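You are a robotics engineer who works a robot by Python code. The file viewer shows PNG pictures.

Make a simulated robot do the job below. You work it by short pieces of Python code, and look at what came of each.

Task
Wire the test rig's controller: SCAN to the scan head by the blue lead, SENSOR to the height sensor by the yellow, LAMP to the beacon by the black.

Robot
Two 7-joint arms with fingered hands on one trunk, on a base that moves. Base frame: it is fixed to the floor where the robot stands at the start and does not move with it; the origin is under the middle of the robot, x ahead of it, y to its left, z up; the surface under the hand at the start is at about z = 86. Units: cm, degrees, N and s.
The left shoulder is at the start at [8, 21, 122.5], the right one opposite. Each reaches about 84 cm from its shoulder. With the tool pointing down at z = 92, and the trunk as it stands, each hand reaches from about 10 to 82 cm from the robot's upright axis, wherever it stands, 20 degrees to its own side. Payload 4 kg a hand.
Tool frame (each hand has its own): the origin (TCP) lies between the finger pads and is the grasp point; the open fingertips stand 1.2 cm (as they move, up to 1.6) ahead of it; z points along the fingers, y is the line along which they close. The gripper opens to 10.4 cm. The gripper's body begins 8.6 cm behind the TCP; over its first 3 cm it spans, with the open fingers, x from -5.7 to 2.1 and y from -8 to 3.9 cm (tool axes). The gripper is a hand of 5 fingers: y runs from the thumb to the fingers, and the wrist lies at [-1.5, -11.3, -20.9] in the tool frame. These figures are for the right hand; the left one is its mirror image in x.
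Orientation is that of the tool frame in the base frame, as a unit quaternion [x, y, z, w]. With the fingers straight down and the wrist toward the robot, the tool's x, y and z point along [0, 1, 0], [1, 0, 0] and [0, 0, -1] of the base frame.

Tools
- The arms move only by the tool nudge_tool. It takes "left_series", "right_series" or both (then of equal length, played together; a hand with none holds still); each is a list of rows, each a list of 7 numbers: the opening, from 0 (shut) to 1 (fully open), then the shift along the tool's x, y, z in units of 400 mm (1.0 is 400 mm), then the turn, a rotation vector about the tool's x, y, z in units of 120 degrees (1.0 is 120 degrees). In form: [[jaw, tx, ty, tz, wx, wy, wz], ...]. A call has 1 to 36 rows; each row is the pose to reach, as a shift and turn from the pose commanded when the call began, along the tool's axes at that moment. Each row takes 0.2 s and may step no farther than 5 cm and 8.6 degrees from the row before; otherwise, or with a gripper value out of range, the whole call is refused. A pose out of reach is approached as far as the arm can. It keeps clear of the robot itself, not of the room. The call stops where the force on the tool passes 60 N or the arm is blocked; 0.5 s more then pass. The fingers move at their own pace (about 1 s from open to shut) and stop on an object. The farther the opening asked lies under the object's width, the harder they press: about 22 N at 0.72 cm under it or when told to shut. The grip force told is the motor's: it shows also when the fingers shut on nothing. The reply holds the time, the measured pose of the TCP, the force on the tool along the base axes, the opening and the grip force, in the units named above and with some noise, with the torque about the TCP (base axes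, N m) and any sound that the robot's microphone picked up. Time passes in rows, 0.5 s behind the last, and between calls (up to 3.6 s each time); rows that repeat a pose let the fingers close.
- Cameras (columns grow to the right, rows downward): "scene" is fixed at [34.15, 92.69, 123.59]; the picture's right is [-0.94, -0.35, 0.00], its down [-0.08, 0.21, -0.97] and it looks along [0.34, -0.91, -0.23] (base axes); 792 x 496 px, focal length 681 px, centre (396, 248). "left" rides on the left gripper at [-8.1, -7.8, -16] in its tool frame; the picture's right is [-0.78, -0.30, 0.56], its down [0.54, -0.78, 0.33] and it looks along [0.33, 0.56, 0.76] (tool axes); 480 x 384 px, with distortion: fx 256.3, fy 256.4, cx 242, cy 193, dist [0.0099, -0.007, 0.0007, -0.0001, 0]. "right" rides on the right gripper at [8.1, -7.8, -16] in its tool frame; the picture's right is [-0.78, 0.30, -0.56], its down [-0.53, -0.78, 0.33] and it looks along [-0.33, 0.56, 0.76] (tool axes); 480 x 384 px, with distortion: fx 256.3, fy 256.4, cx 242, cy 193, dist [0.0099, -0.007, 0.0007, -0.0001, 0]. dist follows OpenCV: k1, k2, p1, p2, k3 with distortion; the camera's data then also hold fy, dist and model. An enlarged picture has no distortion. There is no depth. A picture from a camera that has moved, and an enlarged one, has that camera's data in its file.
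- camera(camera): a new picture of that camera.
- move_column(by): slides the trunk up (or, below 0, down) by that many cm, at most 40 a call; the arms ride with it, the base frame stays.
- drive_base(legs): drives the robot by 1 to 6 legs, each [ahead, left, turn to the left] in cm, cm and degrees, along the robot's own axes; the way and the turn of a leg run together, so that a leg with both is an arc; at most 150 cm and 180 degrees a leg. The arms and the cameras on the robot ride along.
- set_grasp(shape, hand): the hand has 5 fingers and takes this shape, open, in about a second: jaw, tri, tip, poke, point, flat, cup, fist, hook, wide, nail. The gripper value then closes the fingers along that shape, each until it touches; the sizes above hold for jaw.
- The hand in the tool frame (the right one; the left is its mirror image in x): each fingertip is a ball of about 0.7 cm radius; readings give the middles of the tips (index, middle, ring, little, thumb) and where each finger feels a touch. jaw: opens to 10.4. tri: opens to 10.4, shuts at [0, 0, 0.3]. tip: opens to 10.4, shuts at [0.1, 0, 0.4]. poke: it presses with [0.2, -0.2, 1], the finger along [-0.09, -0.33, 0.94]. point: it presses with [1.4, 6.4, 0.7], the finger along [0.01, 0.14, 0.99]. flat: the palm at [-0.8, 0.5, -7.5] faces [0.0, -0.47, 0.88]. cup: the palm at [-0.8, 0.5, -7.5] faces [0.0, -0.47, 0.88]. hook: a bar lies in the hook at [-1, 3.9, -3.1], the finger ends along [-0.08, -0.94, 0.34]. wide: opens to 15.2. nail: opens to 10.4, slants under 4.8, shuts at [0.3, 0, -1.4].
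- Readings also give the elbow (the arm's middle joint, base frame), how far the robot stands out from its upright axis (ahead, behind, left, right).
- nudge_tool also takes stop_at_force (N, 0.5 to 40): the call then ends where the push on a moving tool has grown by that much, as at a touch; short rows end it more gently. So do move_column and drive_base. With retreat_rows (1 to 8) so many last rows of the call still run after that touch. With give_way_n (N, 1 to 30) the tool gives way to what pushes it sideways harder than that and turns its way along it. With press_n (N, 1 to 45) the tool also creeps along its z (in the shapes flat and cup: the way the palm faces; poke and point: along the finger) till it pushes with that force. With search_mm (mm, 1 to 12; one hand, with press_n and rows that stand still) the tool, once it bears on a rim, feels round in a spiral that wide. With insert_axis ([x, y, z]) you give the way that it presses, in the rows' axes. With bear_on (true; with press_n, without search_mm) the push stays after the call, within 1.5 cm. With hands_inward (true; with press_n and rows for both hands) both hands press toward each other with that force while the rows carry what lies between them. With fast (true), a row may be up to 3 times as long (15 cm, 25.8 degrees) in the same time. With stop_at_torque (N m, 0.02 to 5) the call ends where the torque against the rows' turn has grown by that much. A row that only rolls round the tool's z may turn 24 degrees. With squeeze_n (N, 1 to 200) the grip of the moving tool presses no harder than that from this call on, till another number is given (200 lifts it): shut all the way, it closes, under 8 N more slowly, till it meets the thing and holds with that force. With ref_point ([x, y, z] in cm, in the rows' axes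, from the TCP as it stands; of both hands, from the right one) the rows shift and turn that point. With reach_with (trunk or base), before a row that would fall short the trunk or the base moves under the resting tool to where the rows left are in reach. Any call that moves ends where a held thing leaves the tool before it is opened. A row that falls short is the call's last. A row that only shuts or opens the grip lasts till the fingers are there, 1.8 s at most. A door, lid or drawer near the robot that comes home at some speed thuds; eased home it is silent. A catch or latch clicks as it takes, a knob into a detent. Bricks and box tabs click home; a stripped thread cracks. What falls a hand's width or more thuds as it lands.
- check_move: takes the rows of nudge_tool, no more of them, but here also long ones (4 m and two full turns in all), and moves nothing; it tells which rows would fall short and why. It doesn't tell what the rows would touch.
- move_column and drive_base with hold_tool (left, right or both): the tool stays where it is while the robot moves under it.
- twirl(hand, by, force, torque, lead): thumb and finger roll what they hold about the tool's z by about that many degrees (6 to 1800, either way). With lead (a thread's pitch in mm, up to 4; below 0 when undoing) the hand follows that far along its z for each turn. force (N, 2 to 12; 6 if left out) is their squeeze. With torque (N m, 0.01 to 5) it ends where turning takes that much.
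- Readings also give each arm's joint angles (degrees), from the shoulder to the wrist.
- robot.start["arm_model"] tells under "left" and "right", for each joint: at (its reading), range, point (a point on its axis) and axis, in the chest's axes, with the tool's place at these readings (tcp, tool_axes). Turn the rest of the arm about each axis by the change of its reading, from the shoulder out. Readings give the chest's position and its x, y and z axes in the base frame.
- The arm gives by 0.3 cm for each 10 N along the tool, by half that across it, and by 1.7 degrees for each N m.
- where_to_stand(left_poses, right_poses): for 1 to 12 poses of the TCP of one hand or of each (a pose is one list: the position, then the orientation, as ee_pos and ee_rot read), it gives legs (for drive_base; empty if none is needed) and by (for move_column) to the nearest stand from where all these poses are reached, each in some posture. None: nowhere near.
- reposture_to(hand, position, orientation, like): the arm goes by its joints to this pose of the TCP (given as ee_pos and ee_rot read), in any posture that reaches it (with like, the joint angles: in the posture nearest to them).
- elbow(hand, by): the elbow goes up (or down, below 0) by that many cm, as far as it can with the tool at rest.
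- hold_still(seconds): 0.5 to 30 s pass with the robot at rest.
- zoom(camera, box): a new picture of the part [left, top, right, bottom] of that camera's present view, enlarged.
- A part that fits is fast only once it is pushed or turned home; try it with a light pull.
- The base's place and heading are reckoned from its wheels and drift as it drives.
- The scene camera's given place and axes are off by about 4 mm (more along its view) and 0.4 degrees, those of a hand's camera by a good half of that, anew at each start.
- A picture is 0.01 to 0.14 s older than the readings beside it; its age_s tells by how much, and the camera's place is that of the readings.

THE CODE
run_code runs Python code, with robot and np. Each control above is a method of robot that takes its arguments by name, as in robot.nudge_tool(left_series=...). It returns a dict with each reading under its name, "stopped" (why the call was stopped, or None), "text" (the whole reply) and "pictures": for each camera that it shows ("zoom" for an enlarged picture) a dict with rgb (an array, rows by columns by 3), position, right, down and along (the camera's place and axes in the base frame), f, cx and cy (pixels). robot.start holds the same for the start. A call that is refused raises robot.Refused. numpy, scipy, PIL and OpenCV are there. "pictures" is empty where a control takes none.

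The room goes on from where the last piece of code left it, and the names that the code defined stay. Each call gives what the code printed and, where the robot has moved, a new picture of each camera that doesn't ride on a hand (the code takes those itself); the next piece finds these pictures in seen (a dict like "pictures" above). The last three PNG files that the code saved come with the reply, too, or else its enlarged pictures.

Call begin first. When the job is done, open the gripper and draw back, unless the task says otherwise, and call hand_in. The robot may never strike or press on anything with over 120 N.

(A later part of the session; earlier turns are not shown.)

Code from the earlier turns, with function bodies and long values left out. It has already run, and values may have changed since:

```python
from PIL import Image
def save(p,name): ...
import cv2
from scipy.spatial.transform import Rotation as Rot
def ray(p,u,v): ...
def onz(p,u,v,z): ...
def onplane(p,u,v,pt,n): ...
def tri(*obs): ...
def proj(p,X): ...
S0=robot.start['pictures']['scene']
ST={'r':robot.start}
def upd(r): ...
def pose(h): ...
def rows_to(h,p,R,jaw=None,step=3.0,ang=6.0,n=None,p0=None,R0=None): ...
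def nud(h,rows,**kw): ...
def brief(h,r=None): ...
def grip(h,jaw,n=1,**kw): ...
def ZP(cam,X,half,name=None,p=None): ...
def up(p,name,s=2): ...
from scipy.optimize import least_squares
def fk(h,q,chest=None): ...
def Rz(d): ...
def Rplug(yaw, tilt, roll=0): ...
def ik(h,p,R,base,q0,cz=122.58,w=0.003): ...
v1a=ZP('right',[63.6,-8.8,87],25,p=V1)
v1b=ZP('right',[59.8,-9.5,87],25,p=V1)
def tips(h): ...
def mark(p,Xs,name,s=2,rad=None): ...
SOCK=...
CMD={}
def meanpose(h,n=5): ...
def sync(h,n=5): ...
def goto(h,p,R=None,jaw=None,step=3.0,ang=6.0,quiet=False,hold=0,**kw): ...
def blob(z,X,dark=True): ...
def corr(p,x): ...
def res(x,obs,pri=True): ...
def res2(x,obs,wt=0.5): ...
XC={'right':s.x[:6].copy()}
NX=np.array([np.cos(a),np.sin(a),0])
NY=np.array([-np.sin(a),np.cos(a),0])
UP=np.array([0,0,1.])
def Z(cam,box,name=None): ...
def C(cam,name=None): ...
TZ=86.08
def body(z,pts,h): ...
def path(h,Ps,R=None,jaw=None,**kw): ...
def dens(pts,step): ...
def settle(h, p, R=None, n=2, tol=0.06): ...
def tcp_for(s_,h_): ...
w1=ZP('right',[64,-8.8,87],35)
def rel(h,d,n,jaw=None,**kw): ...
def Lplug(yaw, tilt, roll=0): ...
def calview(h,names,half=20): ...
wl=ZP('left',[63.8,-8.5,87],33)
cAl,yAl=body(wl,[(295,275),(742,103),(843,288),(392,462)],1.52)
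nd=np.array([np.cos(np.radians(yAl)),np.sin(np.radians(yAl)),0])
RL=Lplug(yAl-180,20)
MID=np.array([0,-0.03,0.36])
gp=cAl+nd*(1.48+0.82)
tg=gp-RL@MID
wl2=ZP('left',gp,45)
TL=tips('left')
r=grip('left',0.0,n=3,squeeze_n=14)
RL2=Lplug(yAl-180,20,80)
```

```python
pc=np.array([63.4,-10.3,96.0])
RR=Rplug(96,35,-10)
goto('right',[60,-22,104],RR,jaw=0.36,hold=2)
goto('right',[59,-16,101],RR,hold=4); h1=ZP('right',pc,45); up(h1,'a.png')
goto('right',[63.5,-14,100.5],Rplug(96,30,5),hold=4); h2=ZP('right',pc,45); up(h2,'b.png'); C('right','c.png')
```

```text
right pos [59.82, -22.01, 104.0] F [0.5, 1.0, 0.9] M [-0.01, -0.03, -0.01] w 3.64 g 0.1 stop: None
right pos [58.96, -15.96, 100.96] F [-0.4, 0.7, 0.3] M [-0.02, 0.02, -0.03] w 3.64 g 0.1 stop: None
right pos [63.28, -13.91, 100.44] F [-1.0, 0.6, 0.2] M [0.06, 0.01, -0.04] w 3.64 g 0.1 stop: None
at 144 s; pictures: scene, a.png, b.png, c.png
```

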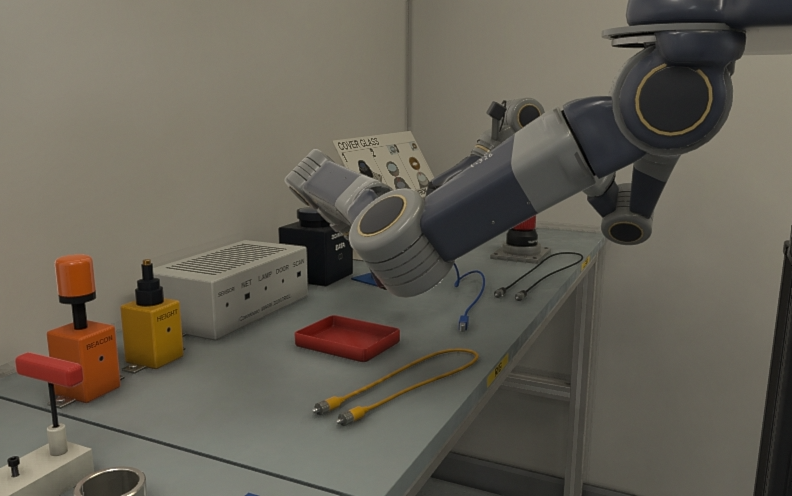

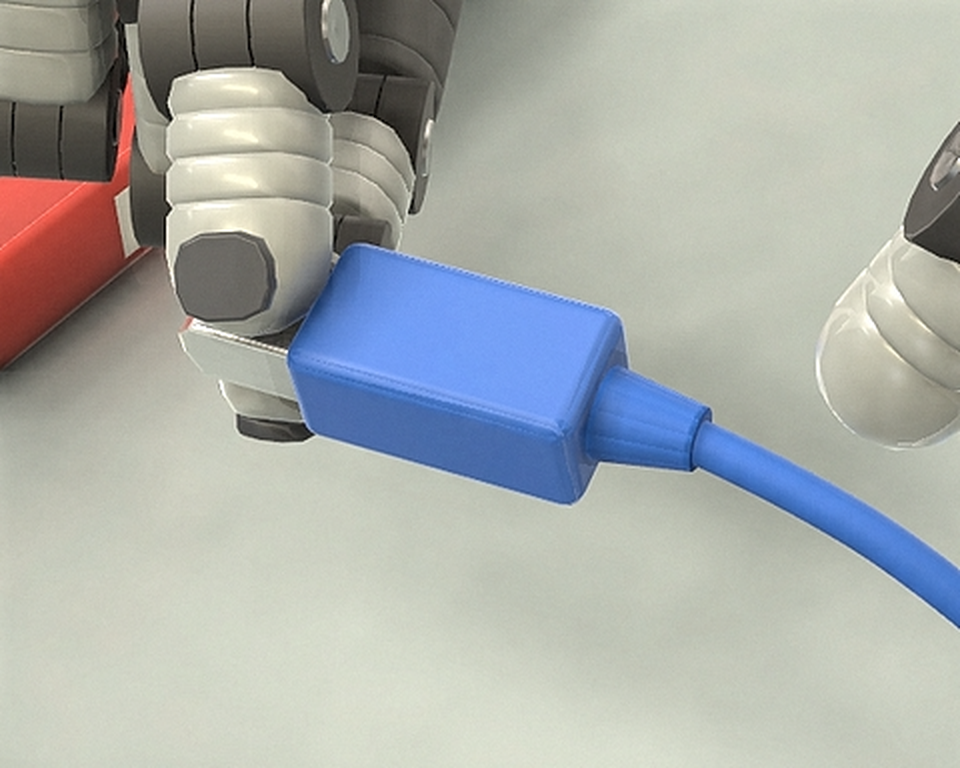

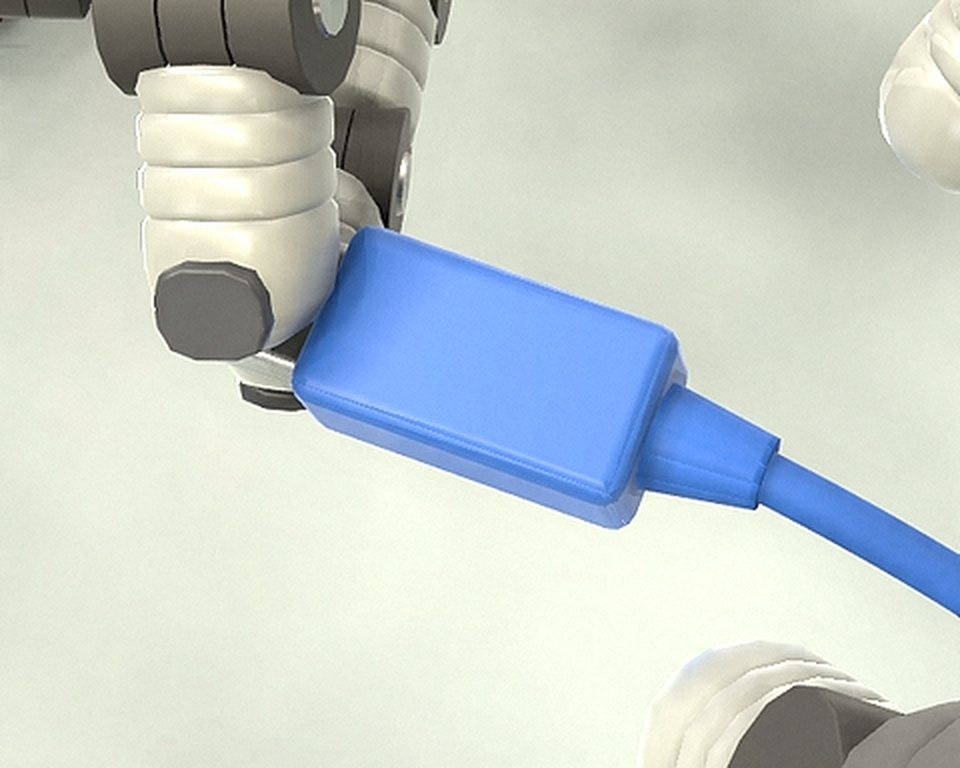

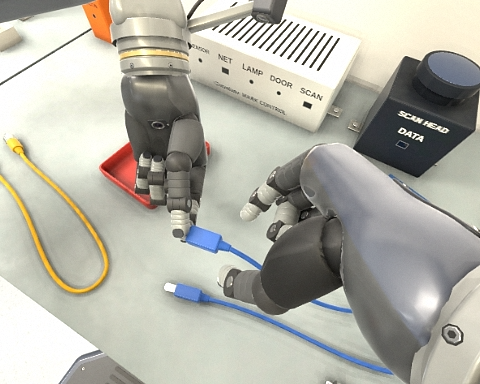

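```python
import itertools
def projN(p,X):
    d=X-np.array(p['position']); z=d@p['along']
    return np.c_[p['cx']+p['f']*(d@p['right'])/z,p['cy']+p['f']*(d@p['down'])/z]
_s=np.random.RandomState(0).randn(400,3); _s/=np.linalg.norm(_s,axis=1)[:,None]
def rbox(h,r): return np.sign(_s)*(np.array(h)-r)+r*_s
def ring(x,r,n=40):
    t=np.linspace(0,2*np.pi,n,endpoint=False); return np.c_[np.full(n,x),r*np.cos(t),r*np.sin(t)]
def bluemodel(d=(1.48,0.8,0.66,0.14,0.46,0.3,2.55)):
    return [rbox(d[:3],d[3]),np.r_[ring(-d[0],d[4]),ring(-d[6],d[5])]]
def bluemask(z):
    im=cv2.GaussianBlur(z['rgb'],(3,3),0).astype(float); return ((im[...,2]-im[...,0])/(im[...,2]+10)>0.2)
def edgepts(m):
    m=cv2.morphologyEx(m.astype(np.uint8),cv2.MORPH_OPEN,np.ones((3,3),np.uint8))
    cs=cv2.findContours(m,cv2.RETR_EXTERNAL,cv2.CHAIN_APPROX_NONE)[0]
    E=np.concatenate([c[:,0] for c in cs if len(c)>40]).astype(float)+0.5
    H,W=m.shape; return E[(E[:,0]>2)&(E[:,1]>2)&(E[:,0]<W-2)&(E[:,1]<H-2)][::2]
def sdist(E,poly):
    A=poly; B=np.roll(poly,-1,0); D=B-A; L2=(D*D).sum(1)+1e-12
    V=E[:,None]-A[None]; t=np.clip((V*D).sum(2)/L2,0,1); dist=np.linalg.norm(V-t[...,None]*D,axis=2).min(1)
    cr=D[None,:,0]*V[...,1]-D[None,:,1]*V[...,0]; ins=(cr>=0).all(1)|(cr<=0).all(1)
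    return np.where(ins,-dist,dist)
from scipy.spatial import ConvexHull
def hulls(z,model,c,R):
    out=[]
    for M in model:
        U=projN(z,c+M@R.T); out.append(U[ConvexHull(U).vertices])
    return out
def resid(z,E,model,c,R):
    d=np.min([sdist(E,H) for H in hulls(z,model,c,R)],0)+0.5
    return d*((c-z['position'])@z['along'])/z['f']
def Rypr(y,p,r): return Rot.from_euler('ZYX',[y,p,r],degrees=True).as_matrix()
def fitpose(views,model,c,R,maskf=bluemask,gates=(0.5,0.25,0.1,0.06),prior=None):
    Es=[edgepts(maskf(z)) for z in views]; c=np.array(c,float); c0=c.copy(); R0=R.copy()
    for g in gates:
        sel=[E[np.abs(resid(z,E,model,c,R))<g] for z,E in zip(views,Es)]
        def f(x):
            cc=c+x[:3]; RR_=R@Rot.from_rotvec(x[3:]).as_matrix()
            r=[resid(z,E,model,cc,RR_) for z,E in zip(views,sel)]
            r.append(0.01*(cc-c0)); r.append(0.02*Rot.from_matrix(R0.T@RR_).as_rotvec())
            if prior: r.append(prior(cc,RR_))
            return np.concatenate(r)
        s=least_squares(f,np.zeros(6),loss='soft_l1',f_scale=g/5,diff_step=None,x_scale=[1,1,1,.5,.5,.5]); c=c+s.x[:3]; R=R@Rot.from_rotvec(s.x[3:]).as_matrix()
    print('fit',c,'ypr',Rot.from_matrix(R).as_euler('ZYX',degrees=True),'n',[len(e_) for e_ in sel],'rms',np.sqrt(np.mean(s.fun**2)).round(3))
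    return c,R
def draw(z,model,c,R,name=None,s=2,extra=()):
    im=cv2.resize(z['rgb'],None,fx=s,fy=s,interpolation=cv2.INTER_CUBIC).copy()
    for H in hulls(z,list(model)+list(extra),c,R): cv2.polylines(im,[np.round(H*s-0.5).astype(np.int32)],True,(255,0,0),1)
    if name: Image.fromarray(im).save(name)
    return im
BM=bluemodel()
c0,_=tri((h1,455/2,372/2),(h2,488/2,375/2)); print(c0,_)
cP,RP=fitpose([h1,h2],BM,c0,Rypr(96,0,-10))
draw(h1,BM,cP,RP,'a.png'); draw(h2,BM,cP,RP,'b.png')
```

```text
[ 63.47 -10.21  95.97] [0.16, 0.16]
fit [ 63.56 -10.35  95.84] ypr [94.34  2.84 -5.81] n [169, 281] rms 0.018
at 144 s; pictures: a.png, b.png
```

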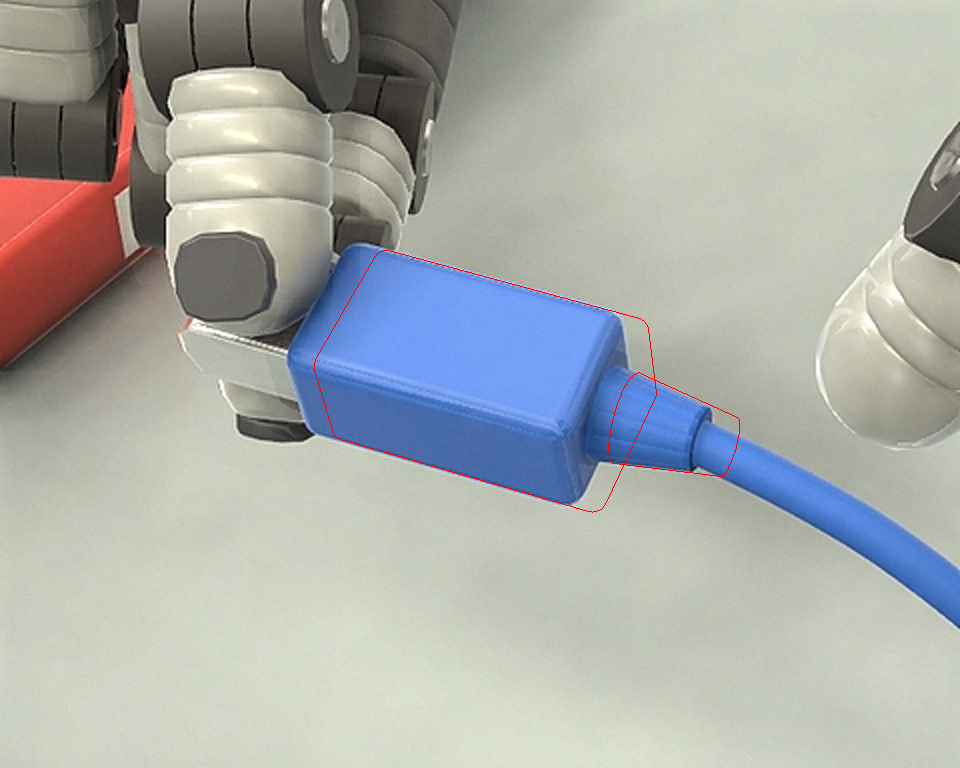

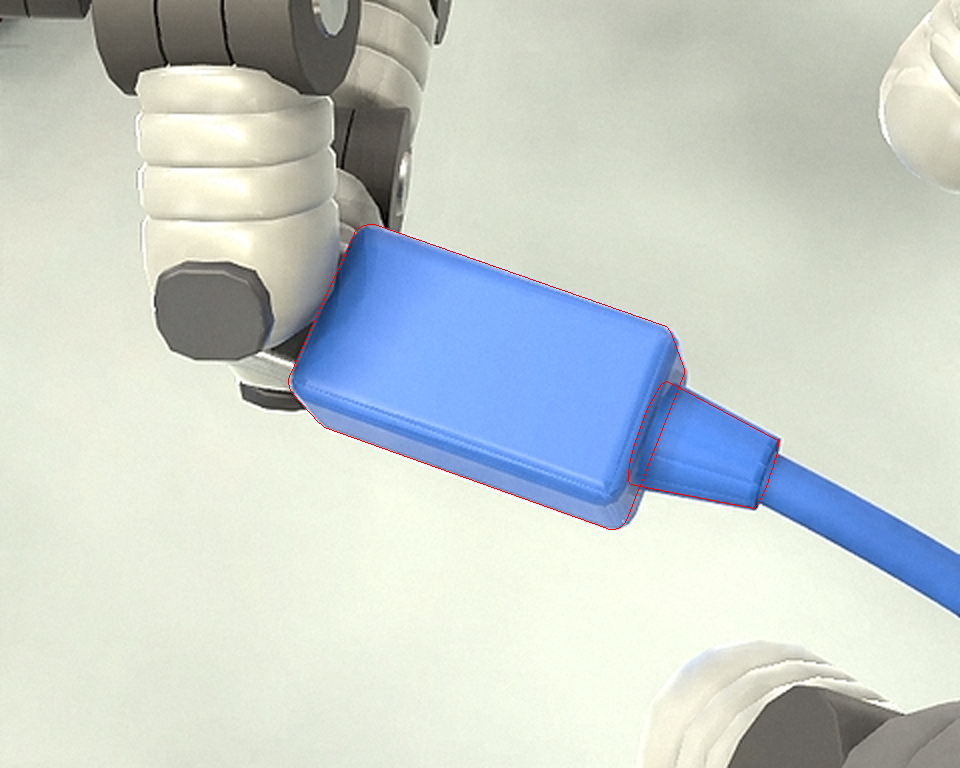

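```python
MIDR=np.array([0,-0.04,0.35])
def grasp_pose(c,R,tilt,off): 
    Rt=R@Rplug(0,tilt); return c+R[:,0]*off-Rt@MIDR,Rt
tg,Rt=grasp_pose(cP,RP,35,0.1)
goto('right',tg-2.5*Rt[:,2],Rt,step=1.5,hold=4)
h3=ZP('right',cP,45)
cP,RP=fitpose([h3],BM,cP,RP); draw(h3,BM,cP,RP,'a.png')
print(pose('left')[0])
```

```text
right pos [63.27, -11.73, 98.09] F [0.2, -0.7, 0.4] M [0.0, 0.02, 0.01] w 3.64 g 0.2 stop: None
fit [ 63.45 -10.42  96.31] ypr [94.83  1.5  -9.34] n [337] rms 0.015
[63.65 -7.96 95.94]
at 146 s; pictures: scene, a.png
```

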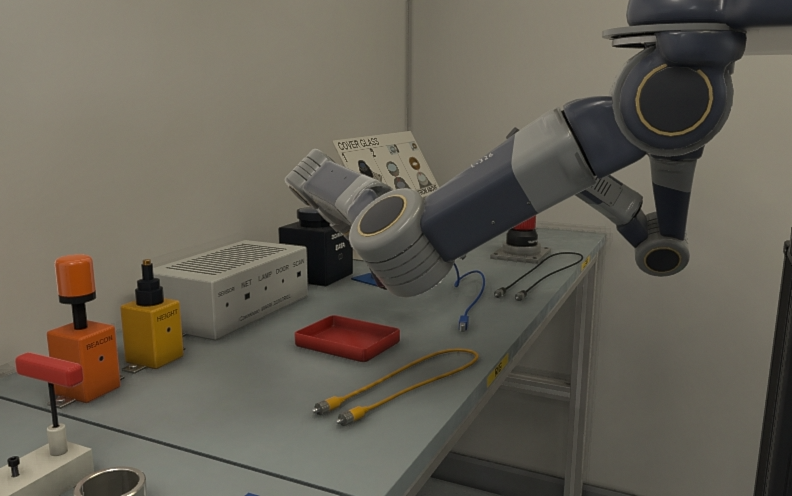

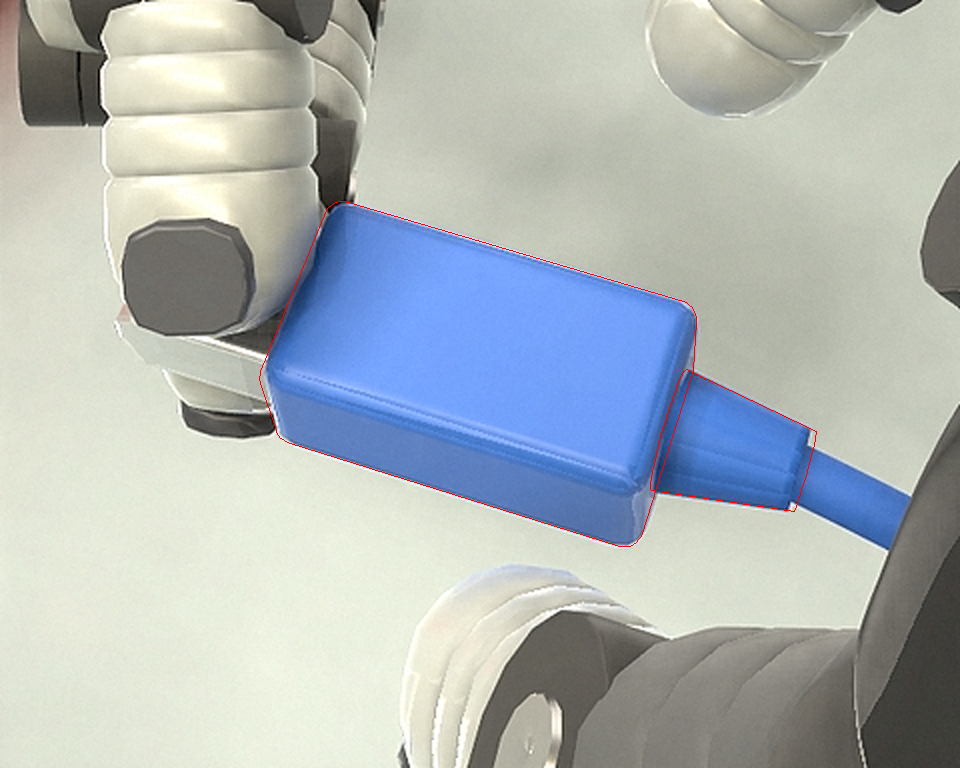

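```python
vs=[(corr(v1a,XC['right']),[63.44,-8.98,99]),(corr(v1b,XC['right']),[59.46,-9.65,99]),(w1,[64.05,-8.9,97.3])]
Es=[edgepts(bluemask(z)) for z,_ in vs]
def unpack(x):
    d=x[:7]; return d,[(np.array([x[7+3*i],x[8+3*i],TZ+d[1]]),Rypr(x[9+3*i],0,90)) for i in range(3)]
x=np.r_[1.46,0.8,0.66,0.14,0.46,0.3,2.52,np.concatenate([v for _,v in vs])]
for g in (0.2,0.08,0.05):
    d,ps=unpack(x); sel=[E[np.abs(resid(z,E,bluemodel(d),*pp))<g] for (z,_),E,pp in zip(vs,Es,ps)]
    def f(x):
        d,ps=unpack(x); m=bluemodel(d); return np.concatenate([resid(z,E,m,*pp) for (z,_),E,pp in zip(vs,sel,ps)])
    s_=least_squares(f,x,loss='soft_l1',f_scale=g/5); x=s_.x
print(np.round(x,3).tolist(),s_.fun.std())
BD=x[:7].copy(); BM=bluemodel(BD)
for v in (h1,h2,h3): fitpose([v],BM,cP,RP)
cP,RP=fitpose([h3],BM,cP,RP)
```

```text
[1.507, 0.81, 0.712, 0.217, 0.493, 0.281, 2.738, 63.438, -8.98, 99.492, 59.473, -9.648, 99.503, 64.047, -8.907, 96.962] 0.0063809928557203984
fit [ 63.39 -10.15  96.03] ypr [95.17  1.72 -7.14] n [258] rms 0.01
fit [ 63.54 -10.39  95.94] ypr [94.77  1.5  -7.41] n [290] rms 0.013
fit [ 63.59 -10.36  96.05] ypr [95.19  0.86 -7.26] n [342] rms 0.013
fit [ 63.59 -10.36  96.05] ypr [95.19  0.86 -7.26] n [342] rms 0.013
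at 146 s; pictures: none, as the robot has not moved
```

```python
cP=np.array([63.58,-10.37,96.02]); RP=Rypr(95,1.2,-7.3)
tg,Rt=grasp_pose(cP,RP,35,0.1)
goto('right',tg,Rt,step=0.5,stop_at_force=3,hold=2); settle('right',tg)
h4=ZP('right',cP,45); cP,RP=fitpose([h4],BM,cP,RP)
p,R=pose('right'); print('pinch in plug frame',RP.T@(p+R@MIDR-cP))
draw(h4,BM,cP,RP,'a.png'); up(ZP('left',cP,55),'b.png')
```

```text
right pos [63.45, -10.52, 96.15] F [0.3, -0.5, -0.6] M [0.0, 0.02, -0.01] w 3.64 g 0.0 stop: None
settled err [-0.15  0.09  0.01]
fit [ 63.49 -10.26  95.98] ypr [95.48  1.23 -7.65] n [339] rms 0.014
pinch in plug frame [0.09 0.06 0.05]
at 150 s; pictures: scene, a.png, b.png
```

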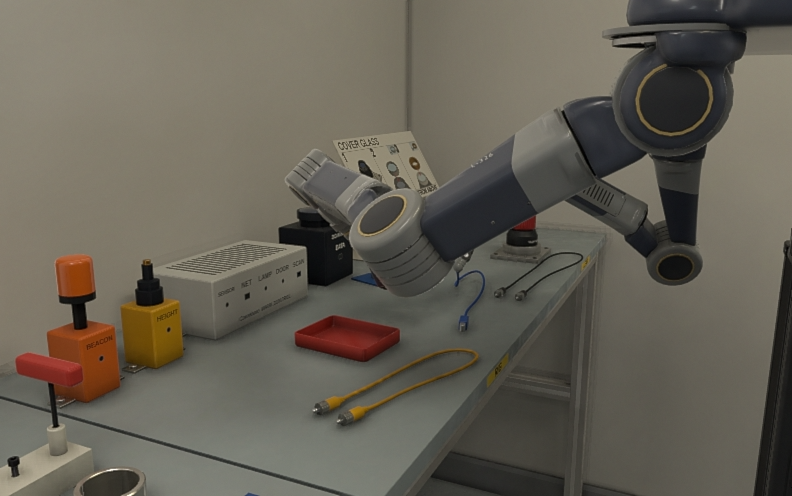

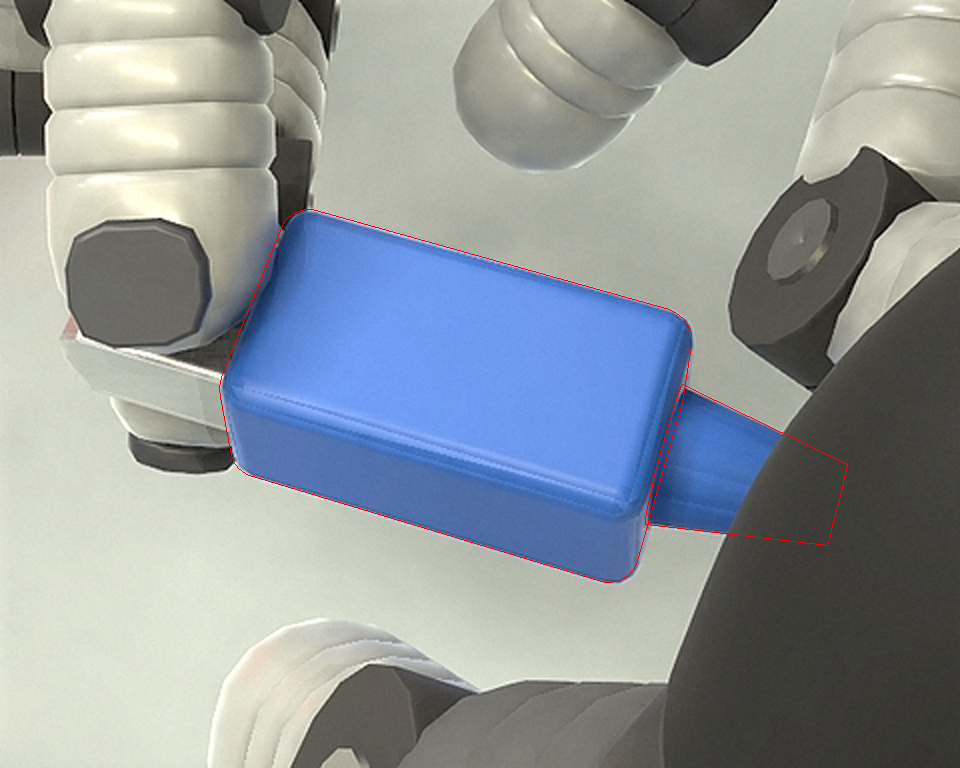

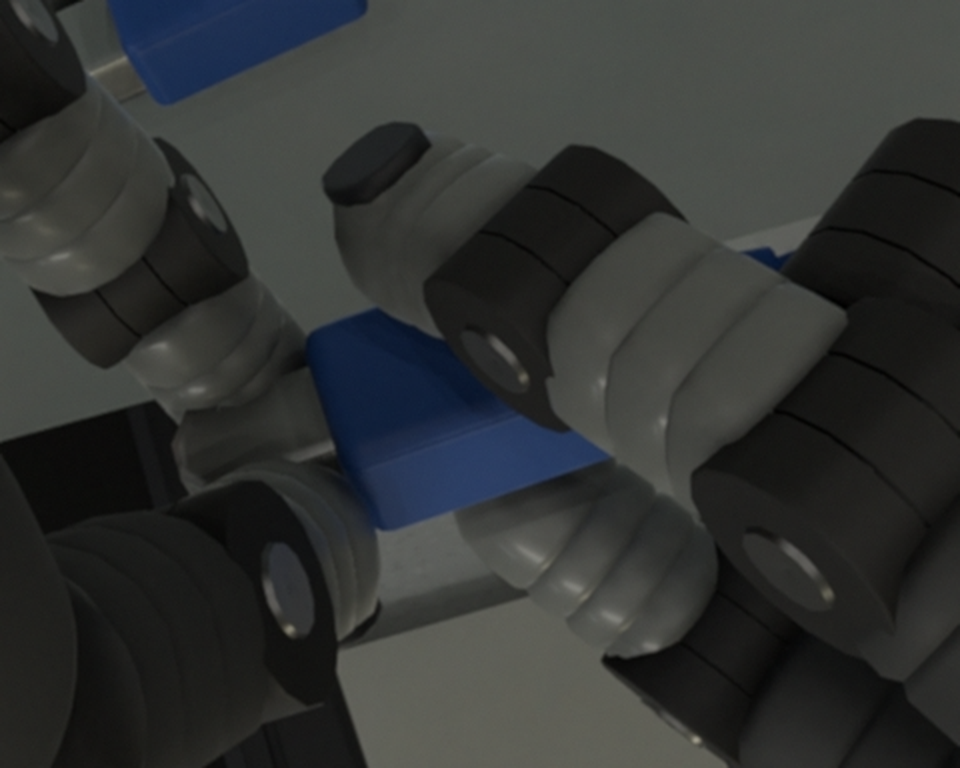

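```python
r=grip('right',0.0,n=3,squeeze_n=20); brief('right',r); brief('left',r); print(r.get('right_touch'),r['right_fingertips'])
h5=ZP('right',cP,45); up(h5,'a.png')
if r['right_width']>0.8:
    r=grip('left',0.22,n=2); brief('left',r)
    goto('left',CMD['left'][0]+RP[:,0]*3-CMD['left'][1][:,2]*1.0,step=0.8)
    h6=ZP('right',cP+RP[:,0]*0.7,50); brief('right'); print(ST['r'].get('right_touch'))
    cP,RP=fitpose([h6],BM,cP,RP); draw(h6,BM,cP,RP,'b.png')
```

```text
right pos [63.47, -10.38, 96.3] F [0.6, 0.5, 0.7] M [-0.03, -0.01, -0.02] w 0.94 g 20.7 stop: None
left pos [63.63, -7.96, 95.94] F [-0.6, 0.0, 0.2] M [-0.01, -0.04, 0.02] w 0.39 g 14.0 stop: None
[[0.25, 0.77, 0.32], None, None, None, [-0.02, -0.86, 0.27]] [[0.27, 1.11, 0.46], [-0.94, -0.33, -5.5], [-2.48, -0.81, -6.19], [-3.54, -0.82, -6.82], [0.11, -1.44, 0.25]]
left pos [63.65, -7.96, 95.94] F [-0.1, -0.2, -1.0] M [-0.01, 0.03, 0.0] w 2.5 g 0.0 stop: None
left pos [64.12, -4.55, 96.07] F [-0.7, -1.1, 0.0] M [-0.01, -0.02, 0.0] w 2.49 g 0.2 stop: None
right pos [63.45, -10.36, 96.32] F [-0.3, 0.2, 0.2] M [-0.02, -0.03, 0.0] w 0.96 g 19.9 stop: None
[[0.16, 0.71, 0.43], None, None, None, [0.14, -0.95, 0.3]]
fit [64.33 -9.86 94.95] ypr [112.94 -23.12 -34.75] n [161] rms 0.03
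at 156 s; pictures: scene, a.png, b.png
```

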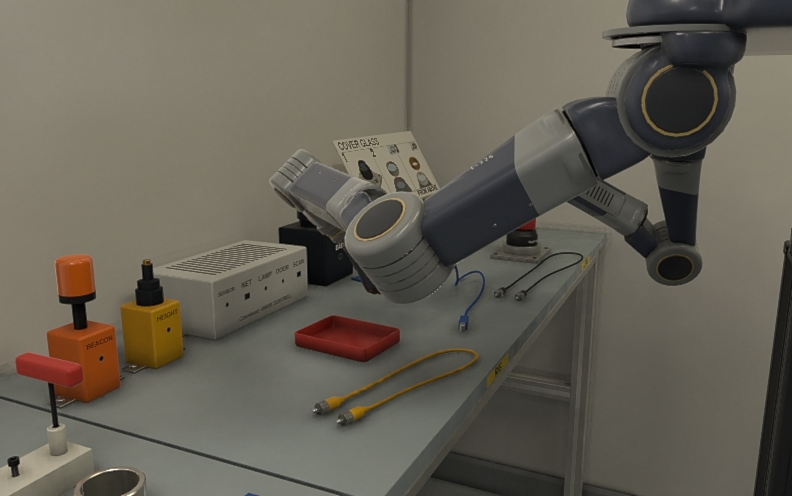

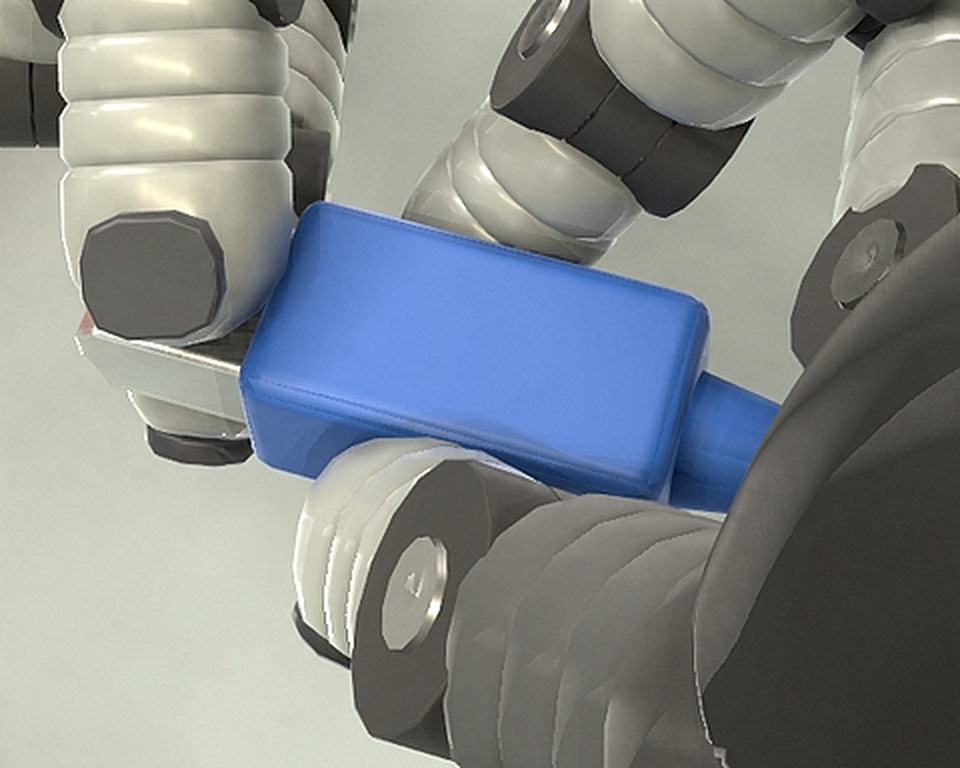

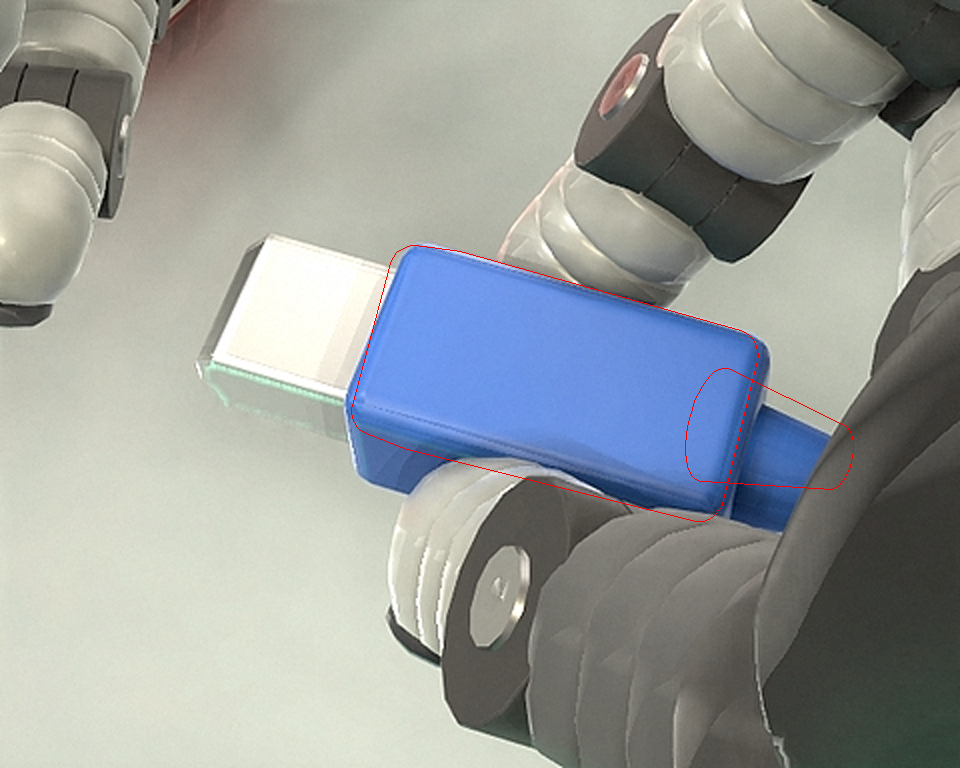

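```python
cP,RP=fitpose([h6],BM,[63.49,-10.26,95.98],Rypr(95.5,1.2,-7.6),gates=(0.12,0.07,0.04,0.03))
def nosemodel(L=1.45):
    P=[(x_,y_,z_) for x_,hz in [(1.5,.4),(1.5+L-.3,.4),(1.5+L,.15)] for y_ in (-.585,.585) for z_ in (-hz,hz)]
    return np.array(P)
draw(h6,BM,cP,RP,'a.png',extra=[nosemodel()])
l6=ZP('left',cP+RP[:,0],45); cl,Rl_=fitpose([l6],BM,cP,RP,gates=(0.25,0.12,0.07,0.04)); draw(l6,BM,cl,Rl_,'b.png',extra=[nosemodel()])
p,R=pose('right'); GI=(R.T@(cP-p),R.T@RP); print(GI[0],Rot.from_matrix(Rplug(0,35)@GI[1]).as_euler('ZYX',degrees=True))
```

```text
fit [ 63.51 -10.17  95.95] ypr [95.58  1.22 -6.52] n [204] rms 0.009
fit [ 63.28 -10.45  96.06] ypr [100.45   5.74  -4.05] n [160] rms 0.015
[-0.06  0.03  0.41] [ 0.32 -0.01  1.06]
at 156 s; pictures: a.png, b.png
```

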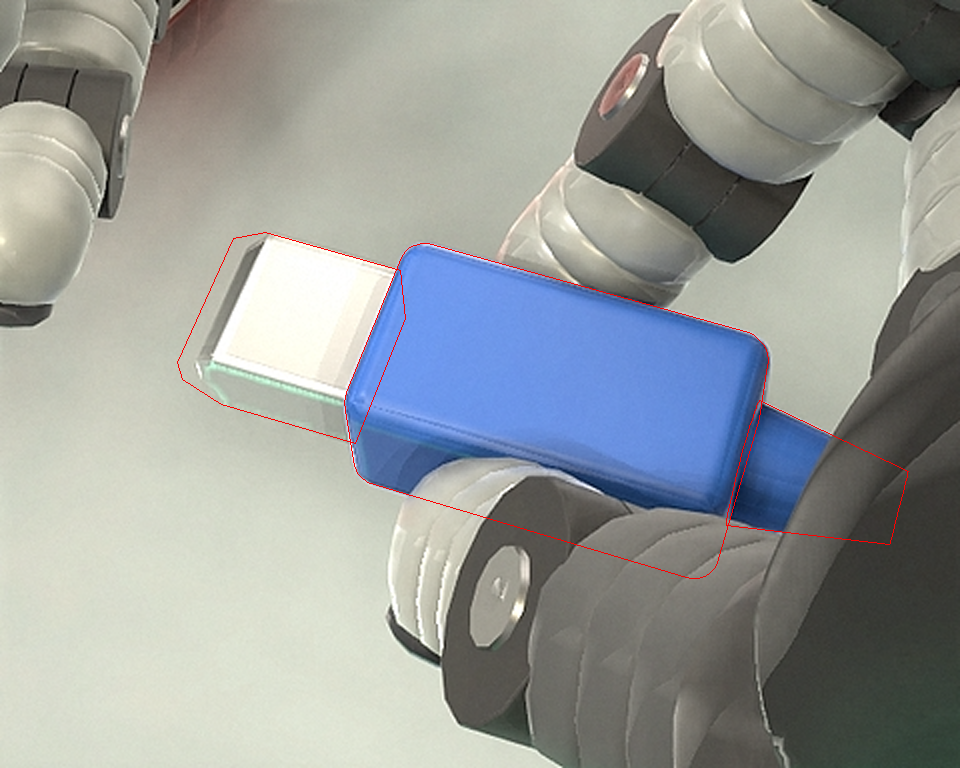

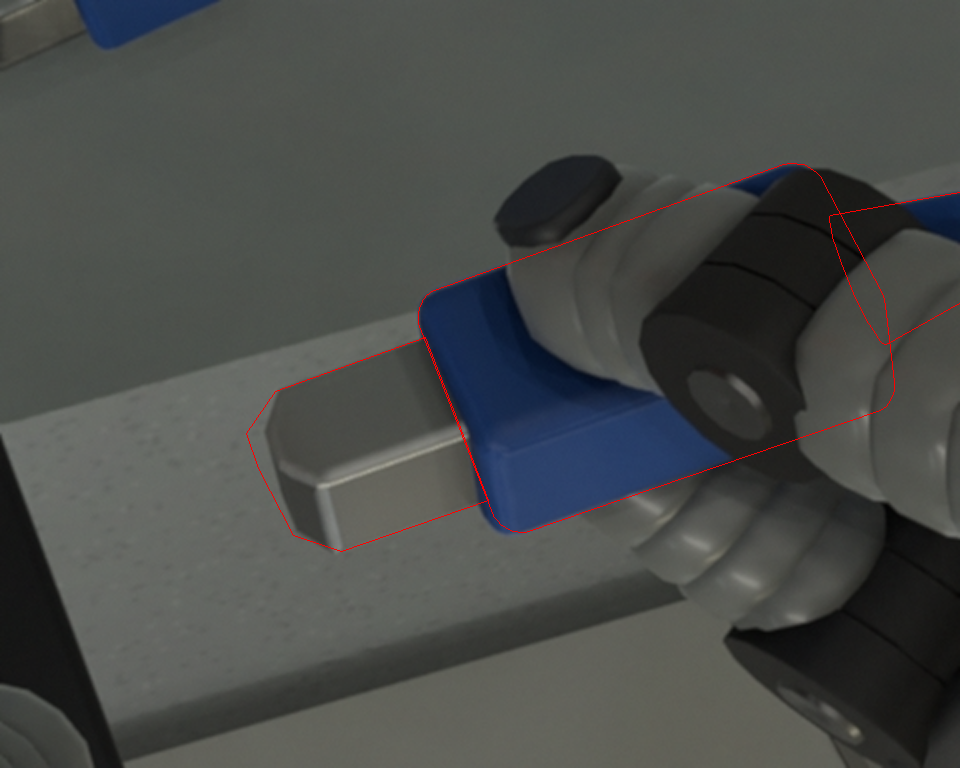

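```python
NOSE=1.33
def nosemodel(L=NOSE):
    return np.array([(x_,y_,z_) for x_,hz in [(1.5,.4),(1.5+L-.22,.4),(1.5+L,.17)] for y_ in (-.585,.585) for z_ in (-hz,hz)])
goto('left',[63,6,104],Lplug(-85,20,60),step=2)
goto('left',[60,22,112],Lplug(-95,10,0))
goto('left',[56,36,121],Lplug(-110,0,0))
def tool_for(tip,Rp,L):
    # tool pose that puts the plug's tip (L ahead of its origin) at tip
    Rt=Rp@GI[1].T; c=np.array(tip)-Rp[:,0]*L
    return c-Rt@GI[0],Rt
RS=Rypr(-5.3,0,0)
p1,R1_=tool_for([73,-19,96],Rypr(45,0,0),1.5+NOSE); goto('right',p1,R1_,step=1.2,ang=4)
p1,R1_=tool_for(SOCK['DATA']-4*NX+2*UP,RS,1.5+NOSE); goto('right',p1,R1_,step=1.2,ang=4,hold=3)
print(ST['r']['right_joint angles'],ST['r']['right_elbow'])
C('right','a.png'); ZP('scene',SOCK['DATA']+[-2,0,0],50,'b.png',p=S0)
```

```text
left pos [62.95, 6.06, 103.86] F [-0.4, 0.1, -0.4] M [-0.02, 0.03, 0.01] w 2.49 g 0.0 stop: None
left pos [59.85, 22.26, 111.83] F [-0.4, -0.4, -0.3] M [0.02, 0.0, 0.03] w 2.49 g 0.0 stop: None
left pos [55.76, 36.39, 120.78] F [-0.2, 0.3, 0.7] M [0.03, -0.01, 0.0] w 2.49 g 0.0 stop: None
  ERR [-0.24  0.39 -0.22] 0.6
right pos [70.89, -21.28, 96.34] F [-0.4, 0.6, 0.2] M [-0.02, 0.02, -0.01] w 0.96 g 20.3 stop: None
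right pos [82.78, -27.68, 93.46] F [-0.4, -1.0, 0.0] M [-0.03, 0.01, 0.0] w 0.96 g 19.7 stop: None
[16.3, 44.1, -52.2, 78.0, -16.3, -100.4, 127.0] [47.12, -30.9, 100.09]
at 170 s; pictures: scene, a.png, b.png
```

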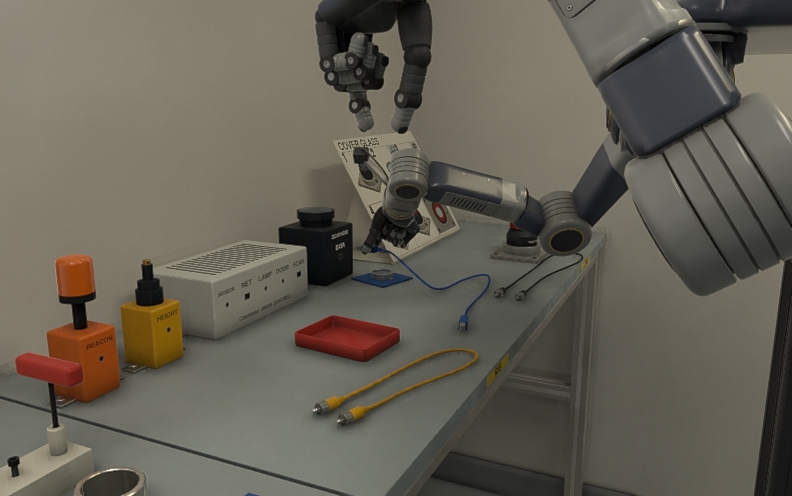

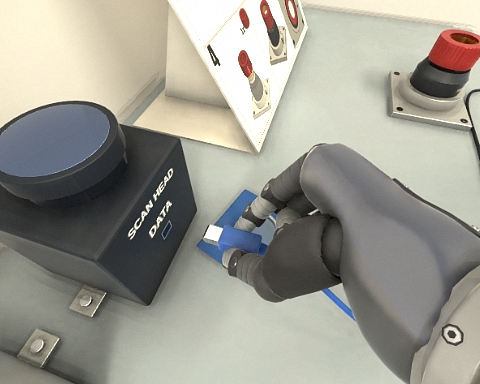

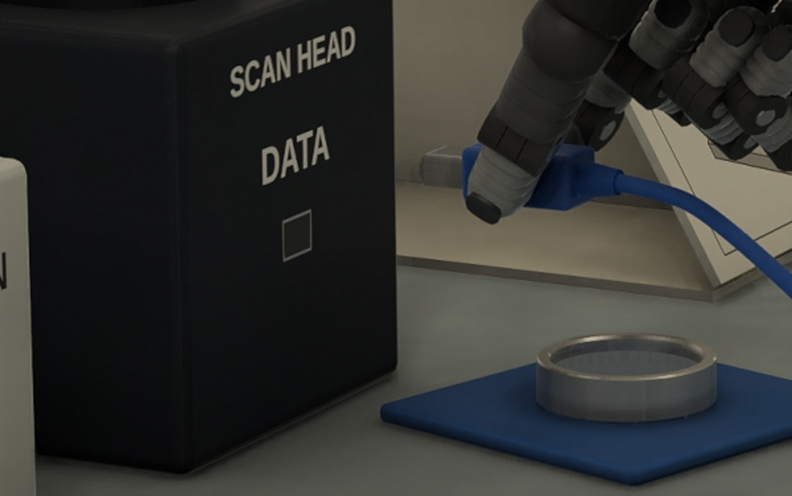

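```python
LB=1.5+NOSE
p1,R1_=tool_for(SOCK['DATA']-1.0*NX,RS,LB); goto('right',p1,R1_,step=0.6,hold=3,stop_at_force=4); settle('right',p1)
def plugnow():
    p,R=pose('right'); return p+R@GI[0],R@GI[1]
def sockpts(S,w=0.655,h=0.46): return np.array([S+a_*w*NY+b_*h*UP for a_,b_ in [(1,1),(-1,1),(-1,-1),(1,-1)]])
def overlay(z,S,c,R,name,model=None,extra=None,s=2,sp=None):
    im=draw(z,model or BM,c,R,None,s=s,extra=[nosemodel()] if extra is None else extra)
    cv2.polylines(im,[np.round(projN(z,sockpts(S) if sp is None else sp)*s-0.5).astype(np.int32)],True,(0,255,0),1)
    Image.fromarray(im).save(name)
c,R=plugnow(); S=SOCK['DATA']
i1=ZP('right',S-1.6*NX,45); i2=ZP('scene',S-2*NX,26,p=S0)
overlay(i1,S,c,R,'a.png'); overlay(i2,S,c,R,'b.png')
```

```text
right pos [85.83, -27.67, 91.49] F [0.7, -0.5, 0.6] M [-0.02, 0.0, 0.0] w 0.96 g 19.9 stop: None
settled err [-0.02 -0.04  0.15]
at 175 s; pictures: scene, a.png, b.png
```

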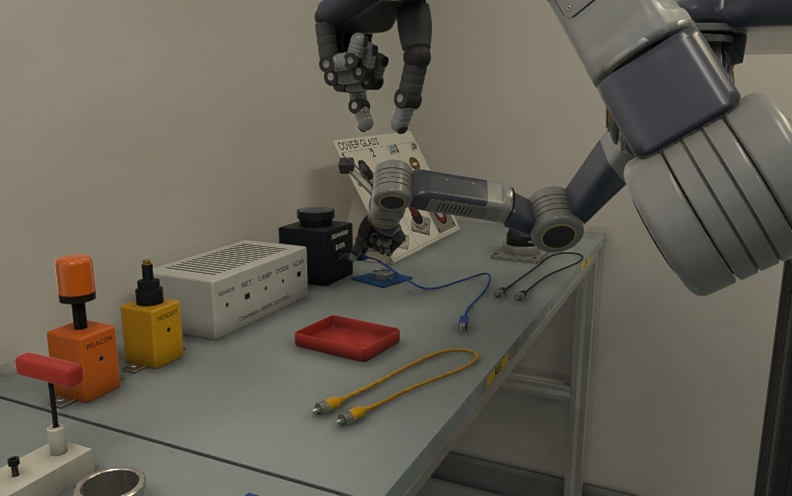

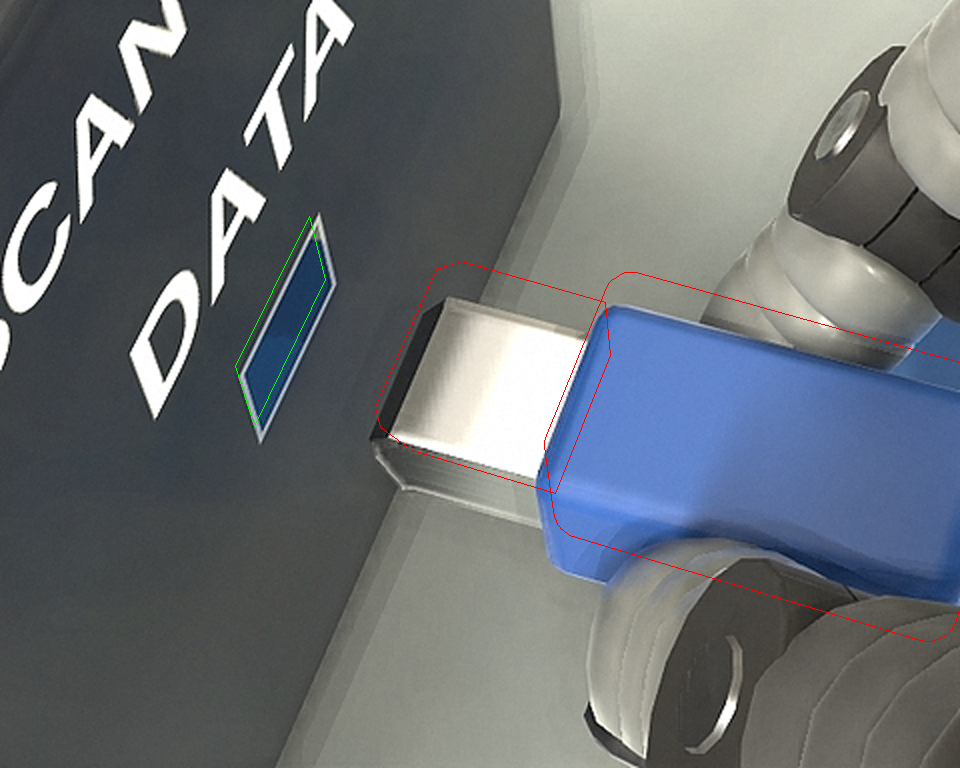

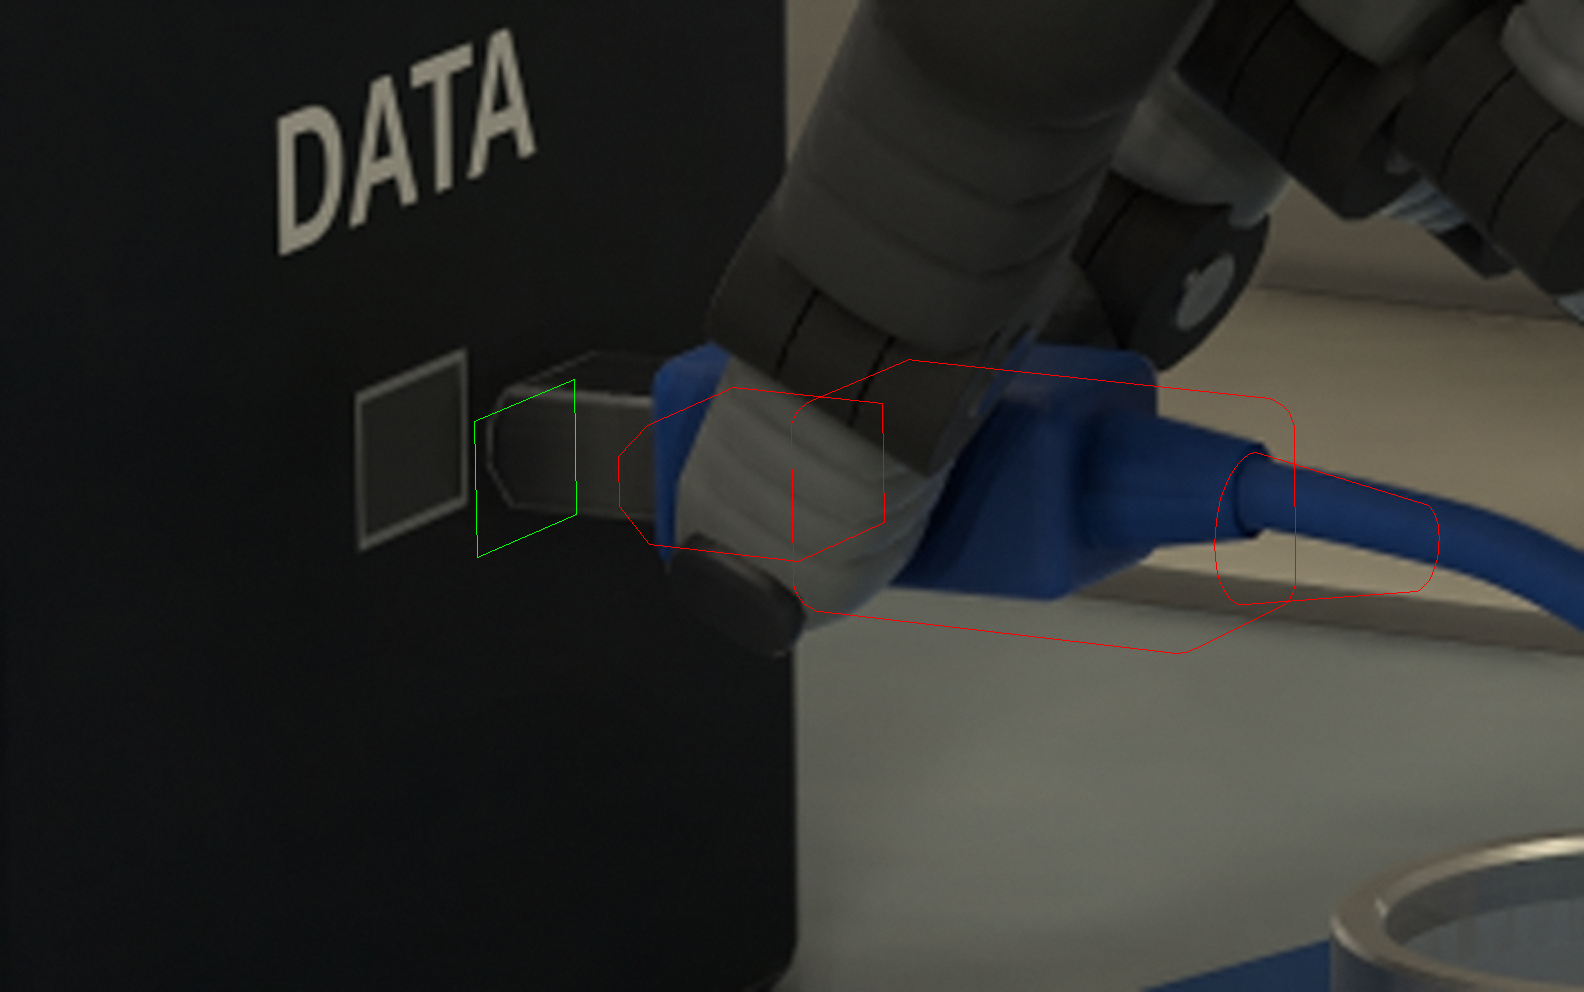

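```python
def anchor(z,S,uv):
    q=dict(z); d=np.array(uv)-projN(z,np.array([S]))[0]; q['cx']=z['cx']+d[0]; q['cy']=z['cy']+d[1]; return q
FS=np.array([NX,NY,UP]).T
a1=anchor(i1,S,(288/2,328.5/2)); a2=anchor(i2,S,(412/2,449/2))
X,er=tri((a1,388/2,437/2),(a2,505/2,393/2)); print(er)
c0=X-R@np.array([2.61,.585,.4])
c2,R2=fitpose([a1,a2],BM,c0,Rypr(-5.3,1.5,0),gates=(0.12,0.07,0.04,0.03))
print('tip rel',FS.T@(c2+R2[:,0]*LB-S))
overlay(a1,S,c2,R2,'a.png'); overlay(a2,S,c2,R2,'b.png'); print(ST['r']['right_fingertips'],ST['r'].get('right_touch'))
```

```text
[0.02, 0.02]
fit [ 85.93 -27.54  91.45] ypr [-4.2   1.    0.74] n [147, 223] rms 0.014
tip rel [-1.05  0.37  0.37]
[[0.21, 1.09, 0.43], [-0.82, -0.28, -5.8], [-2.54, -0.43, -6.67], [-3.68, -0.5, -7.08], [0.06, -1.41, 0.24]] [[0.27, 0.66, 0.4], None, None, None, [0.14, -0.94, 0.29]]
at 175 s; pictures: a.png, b.png
```

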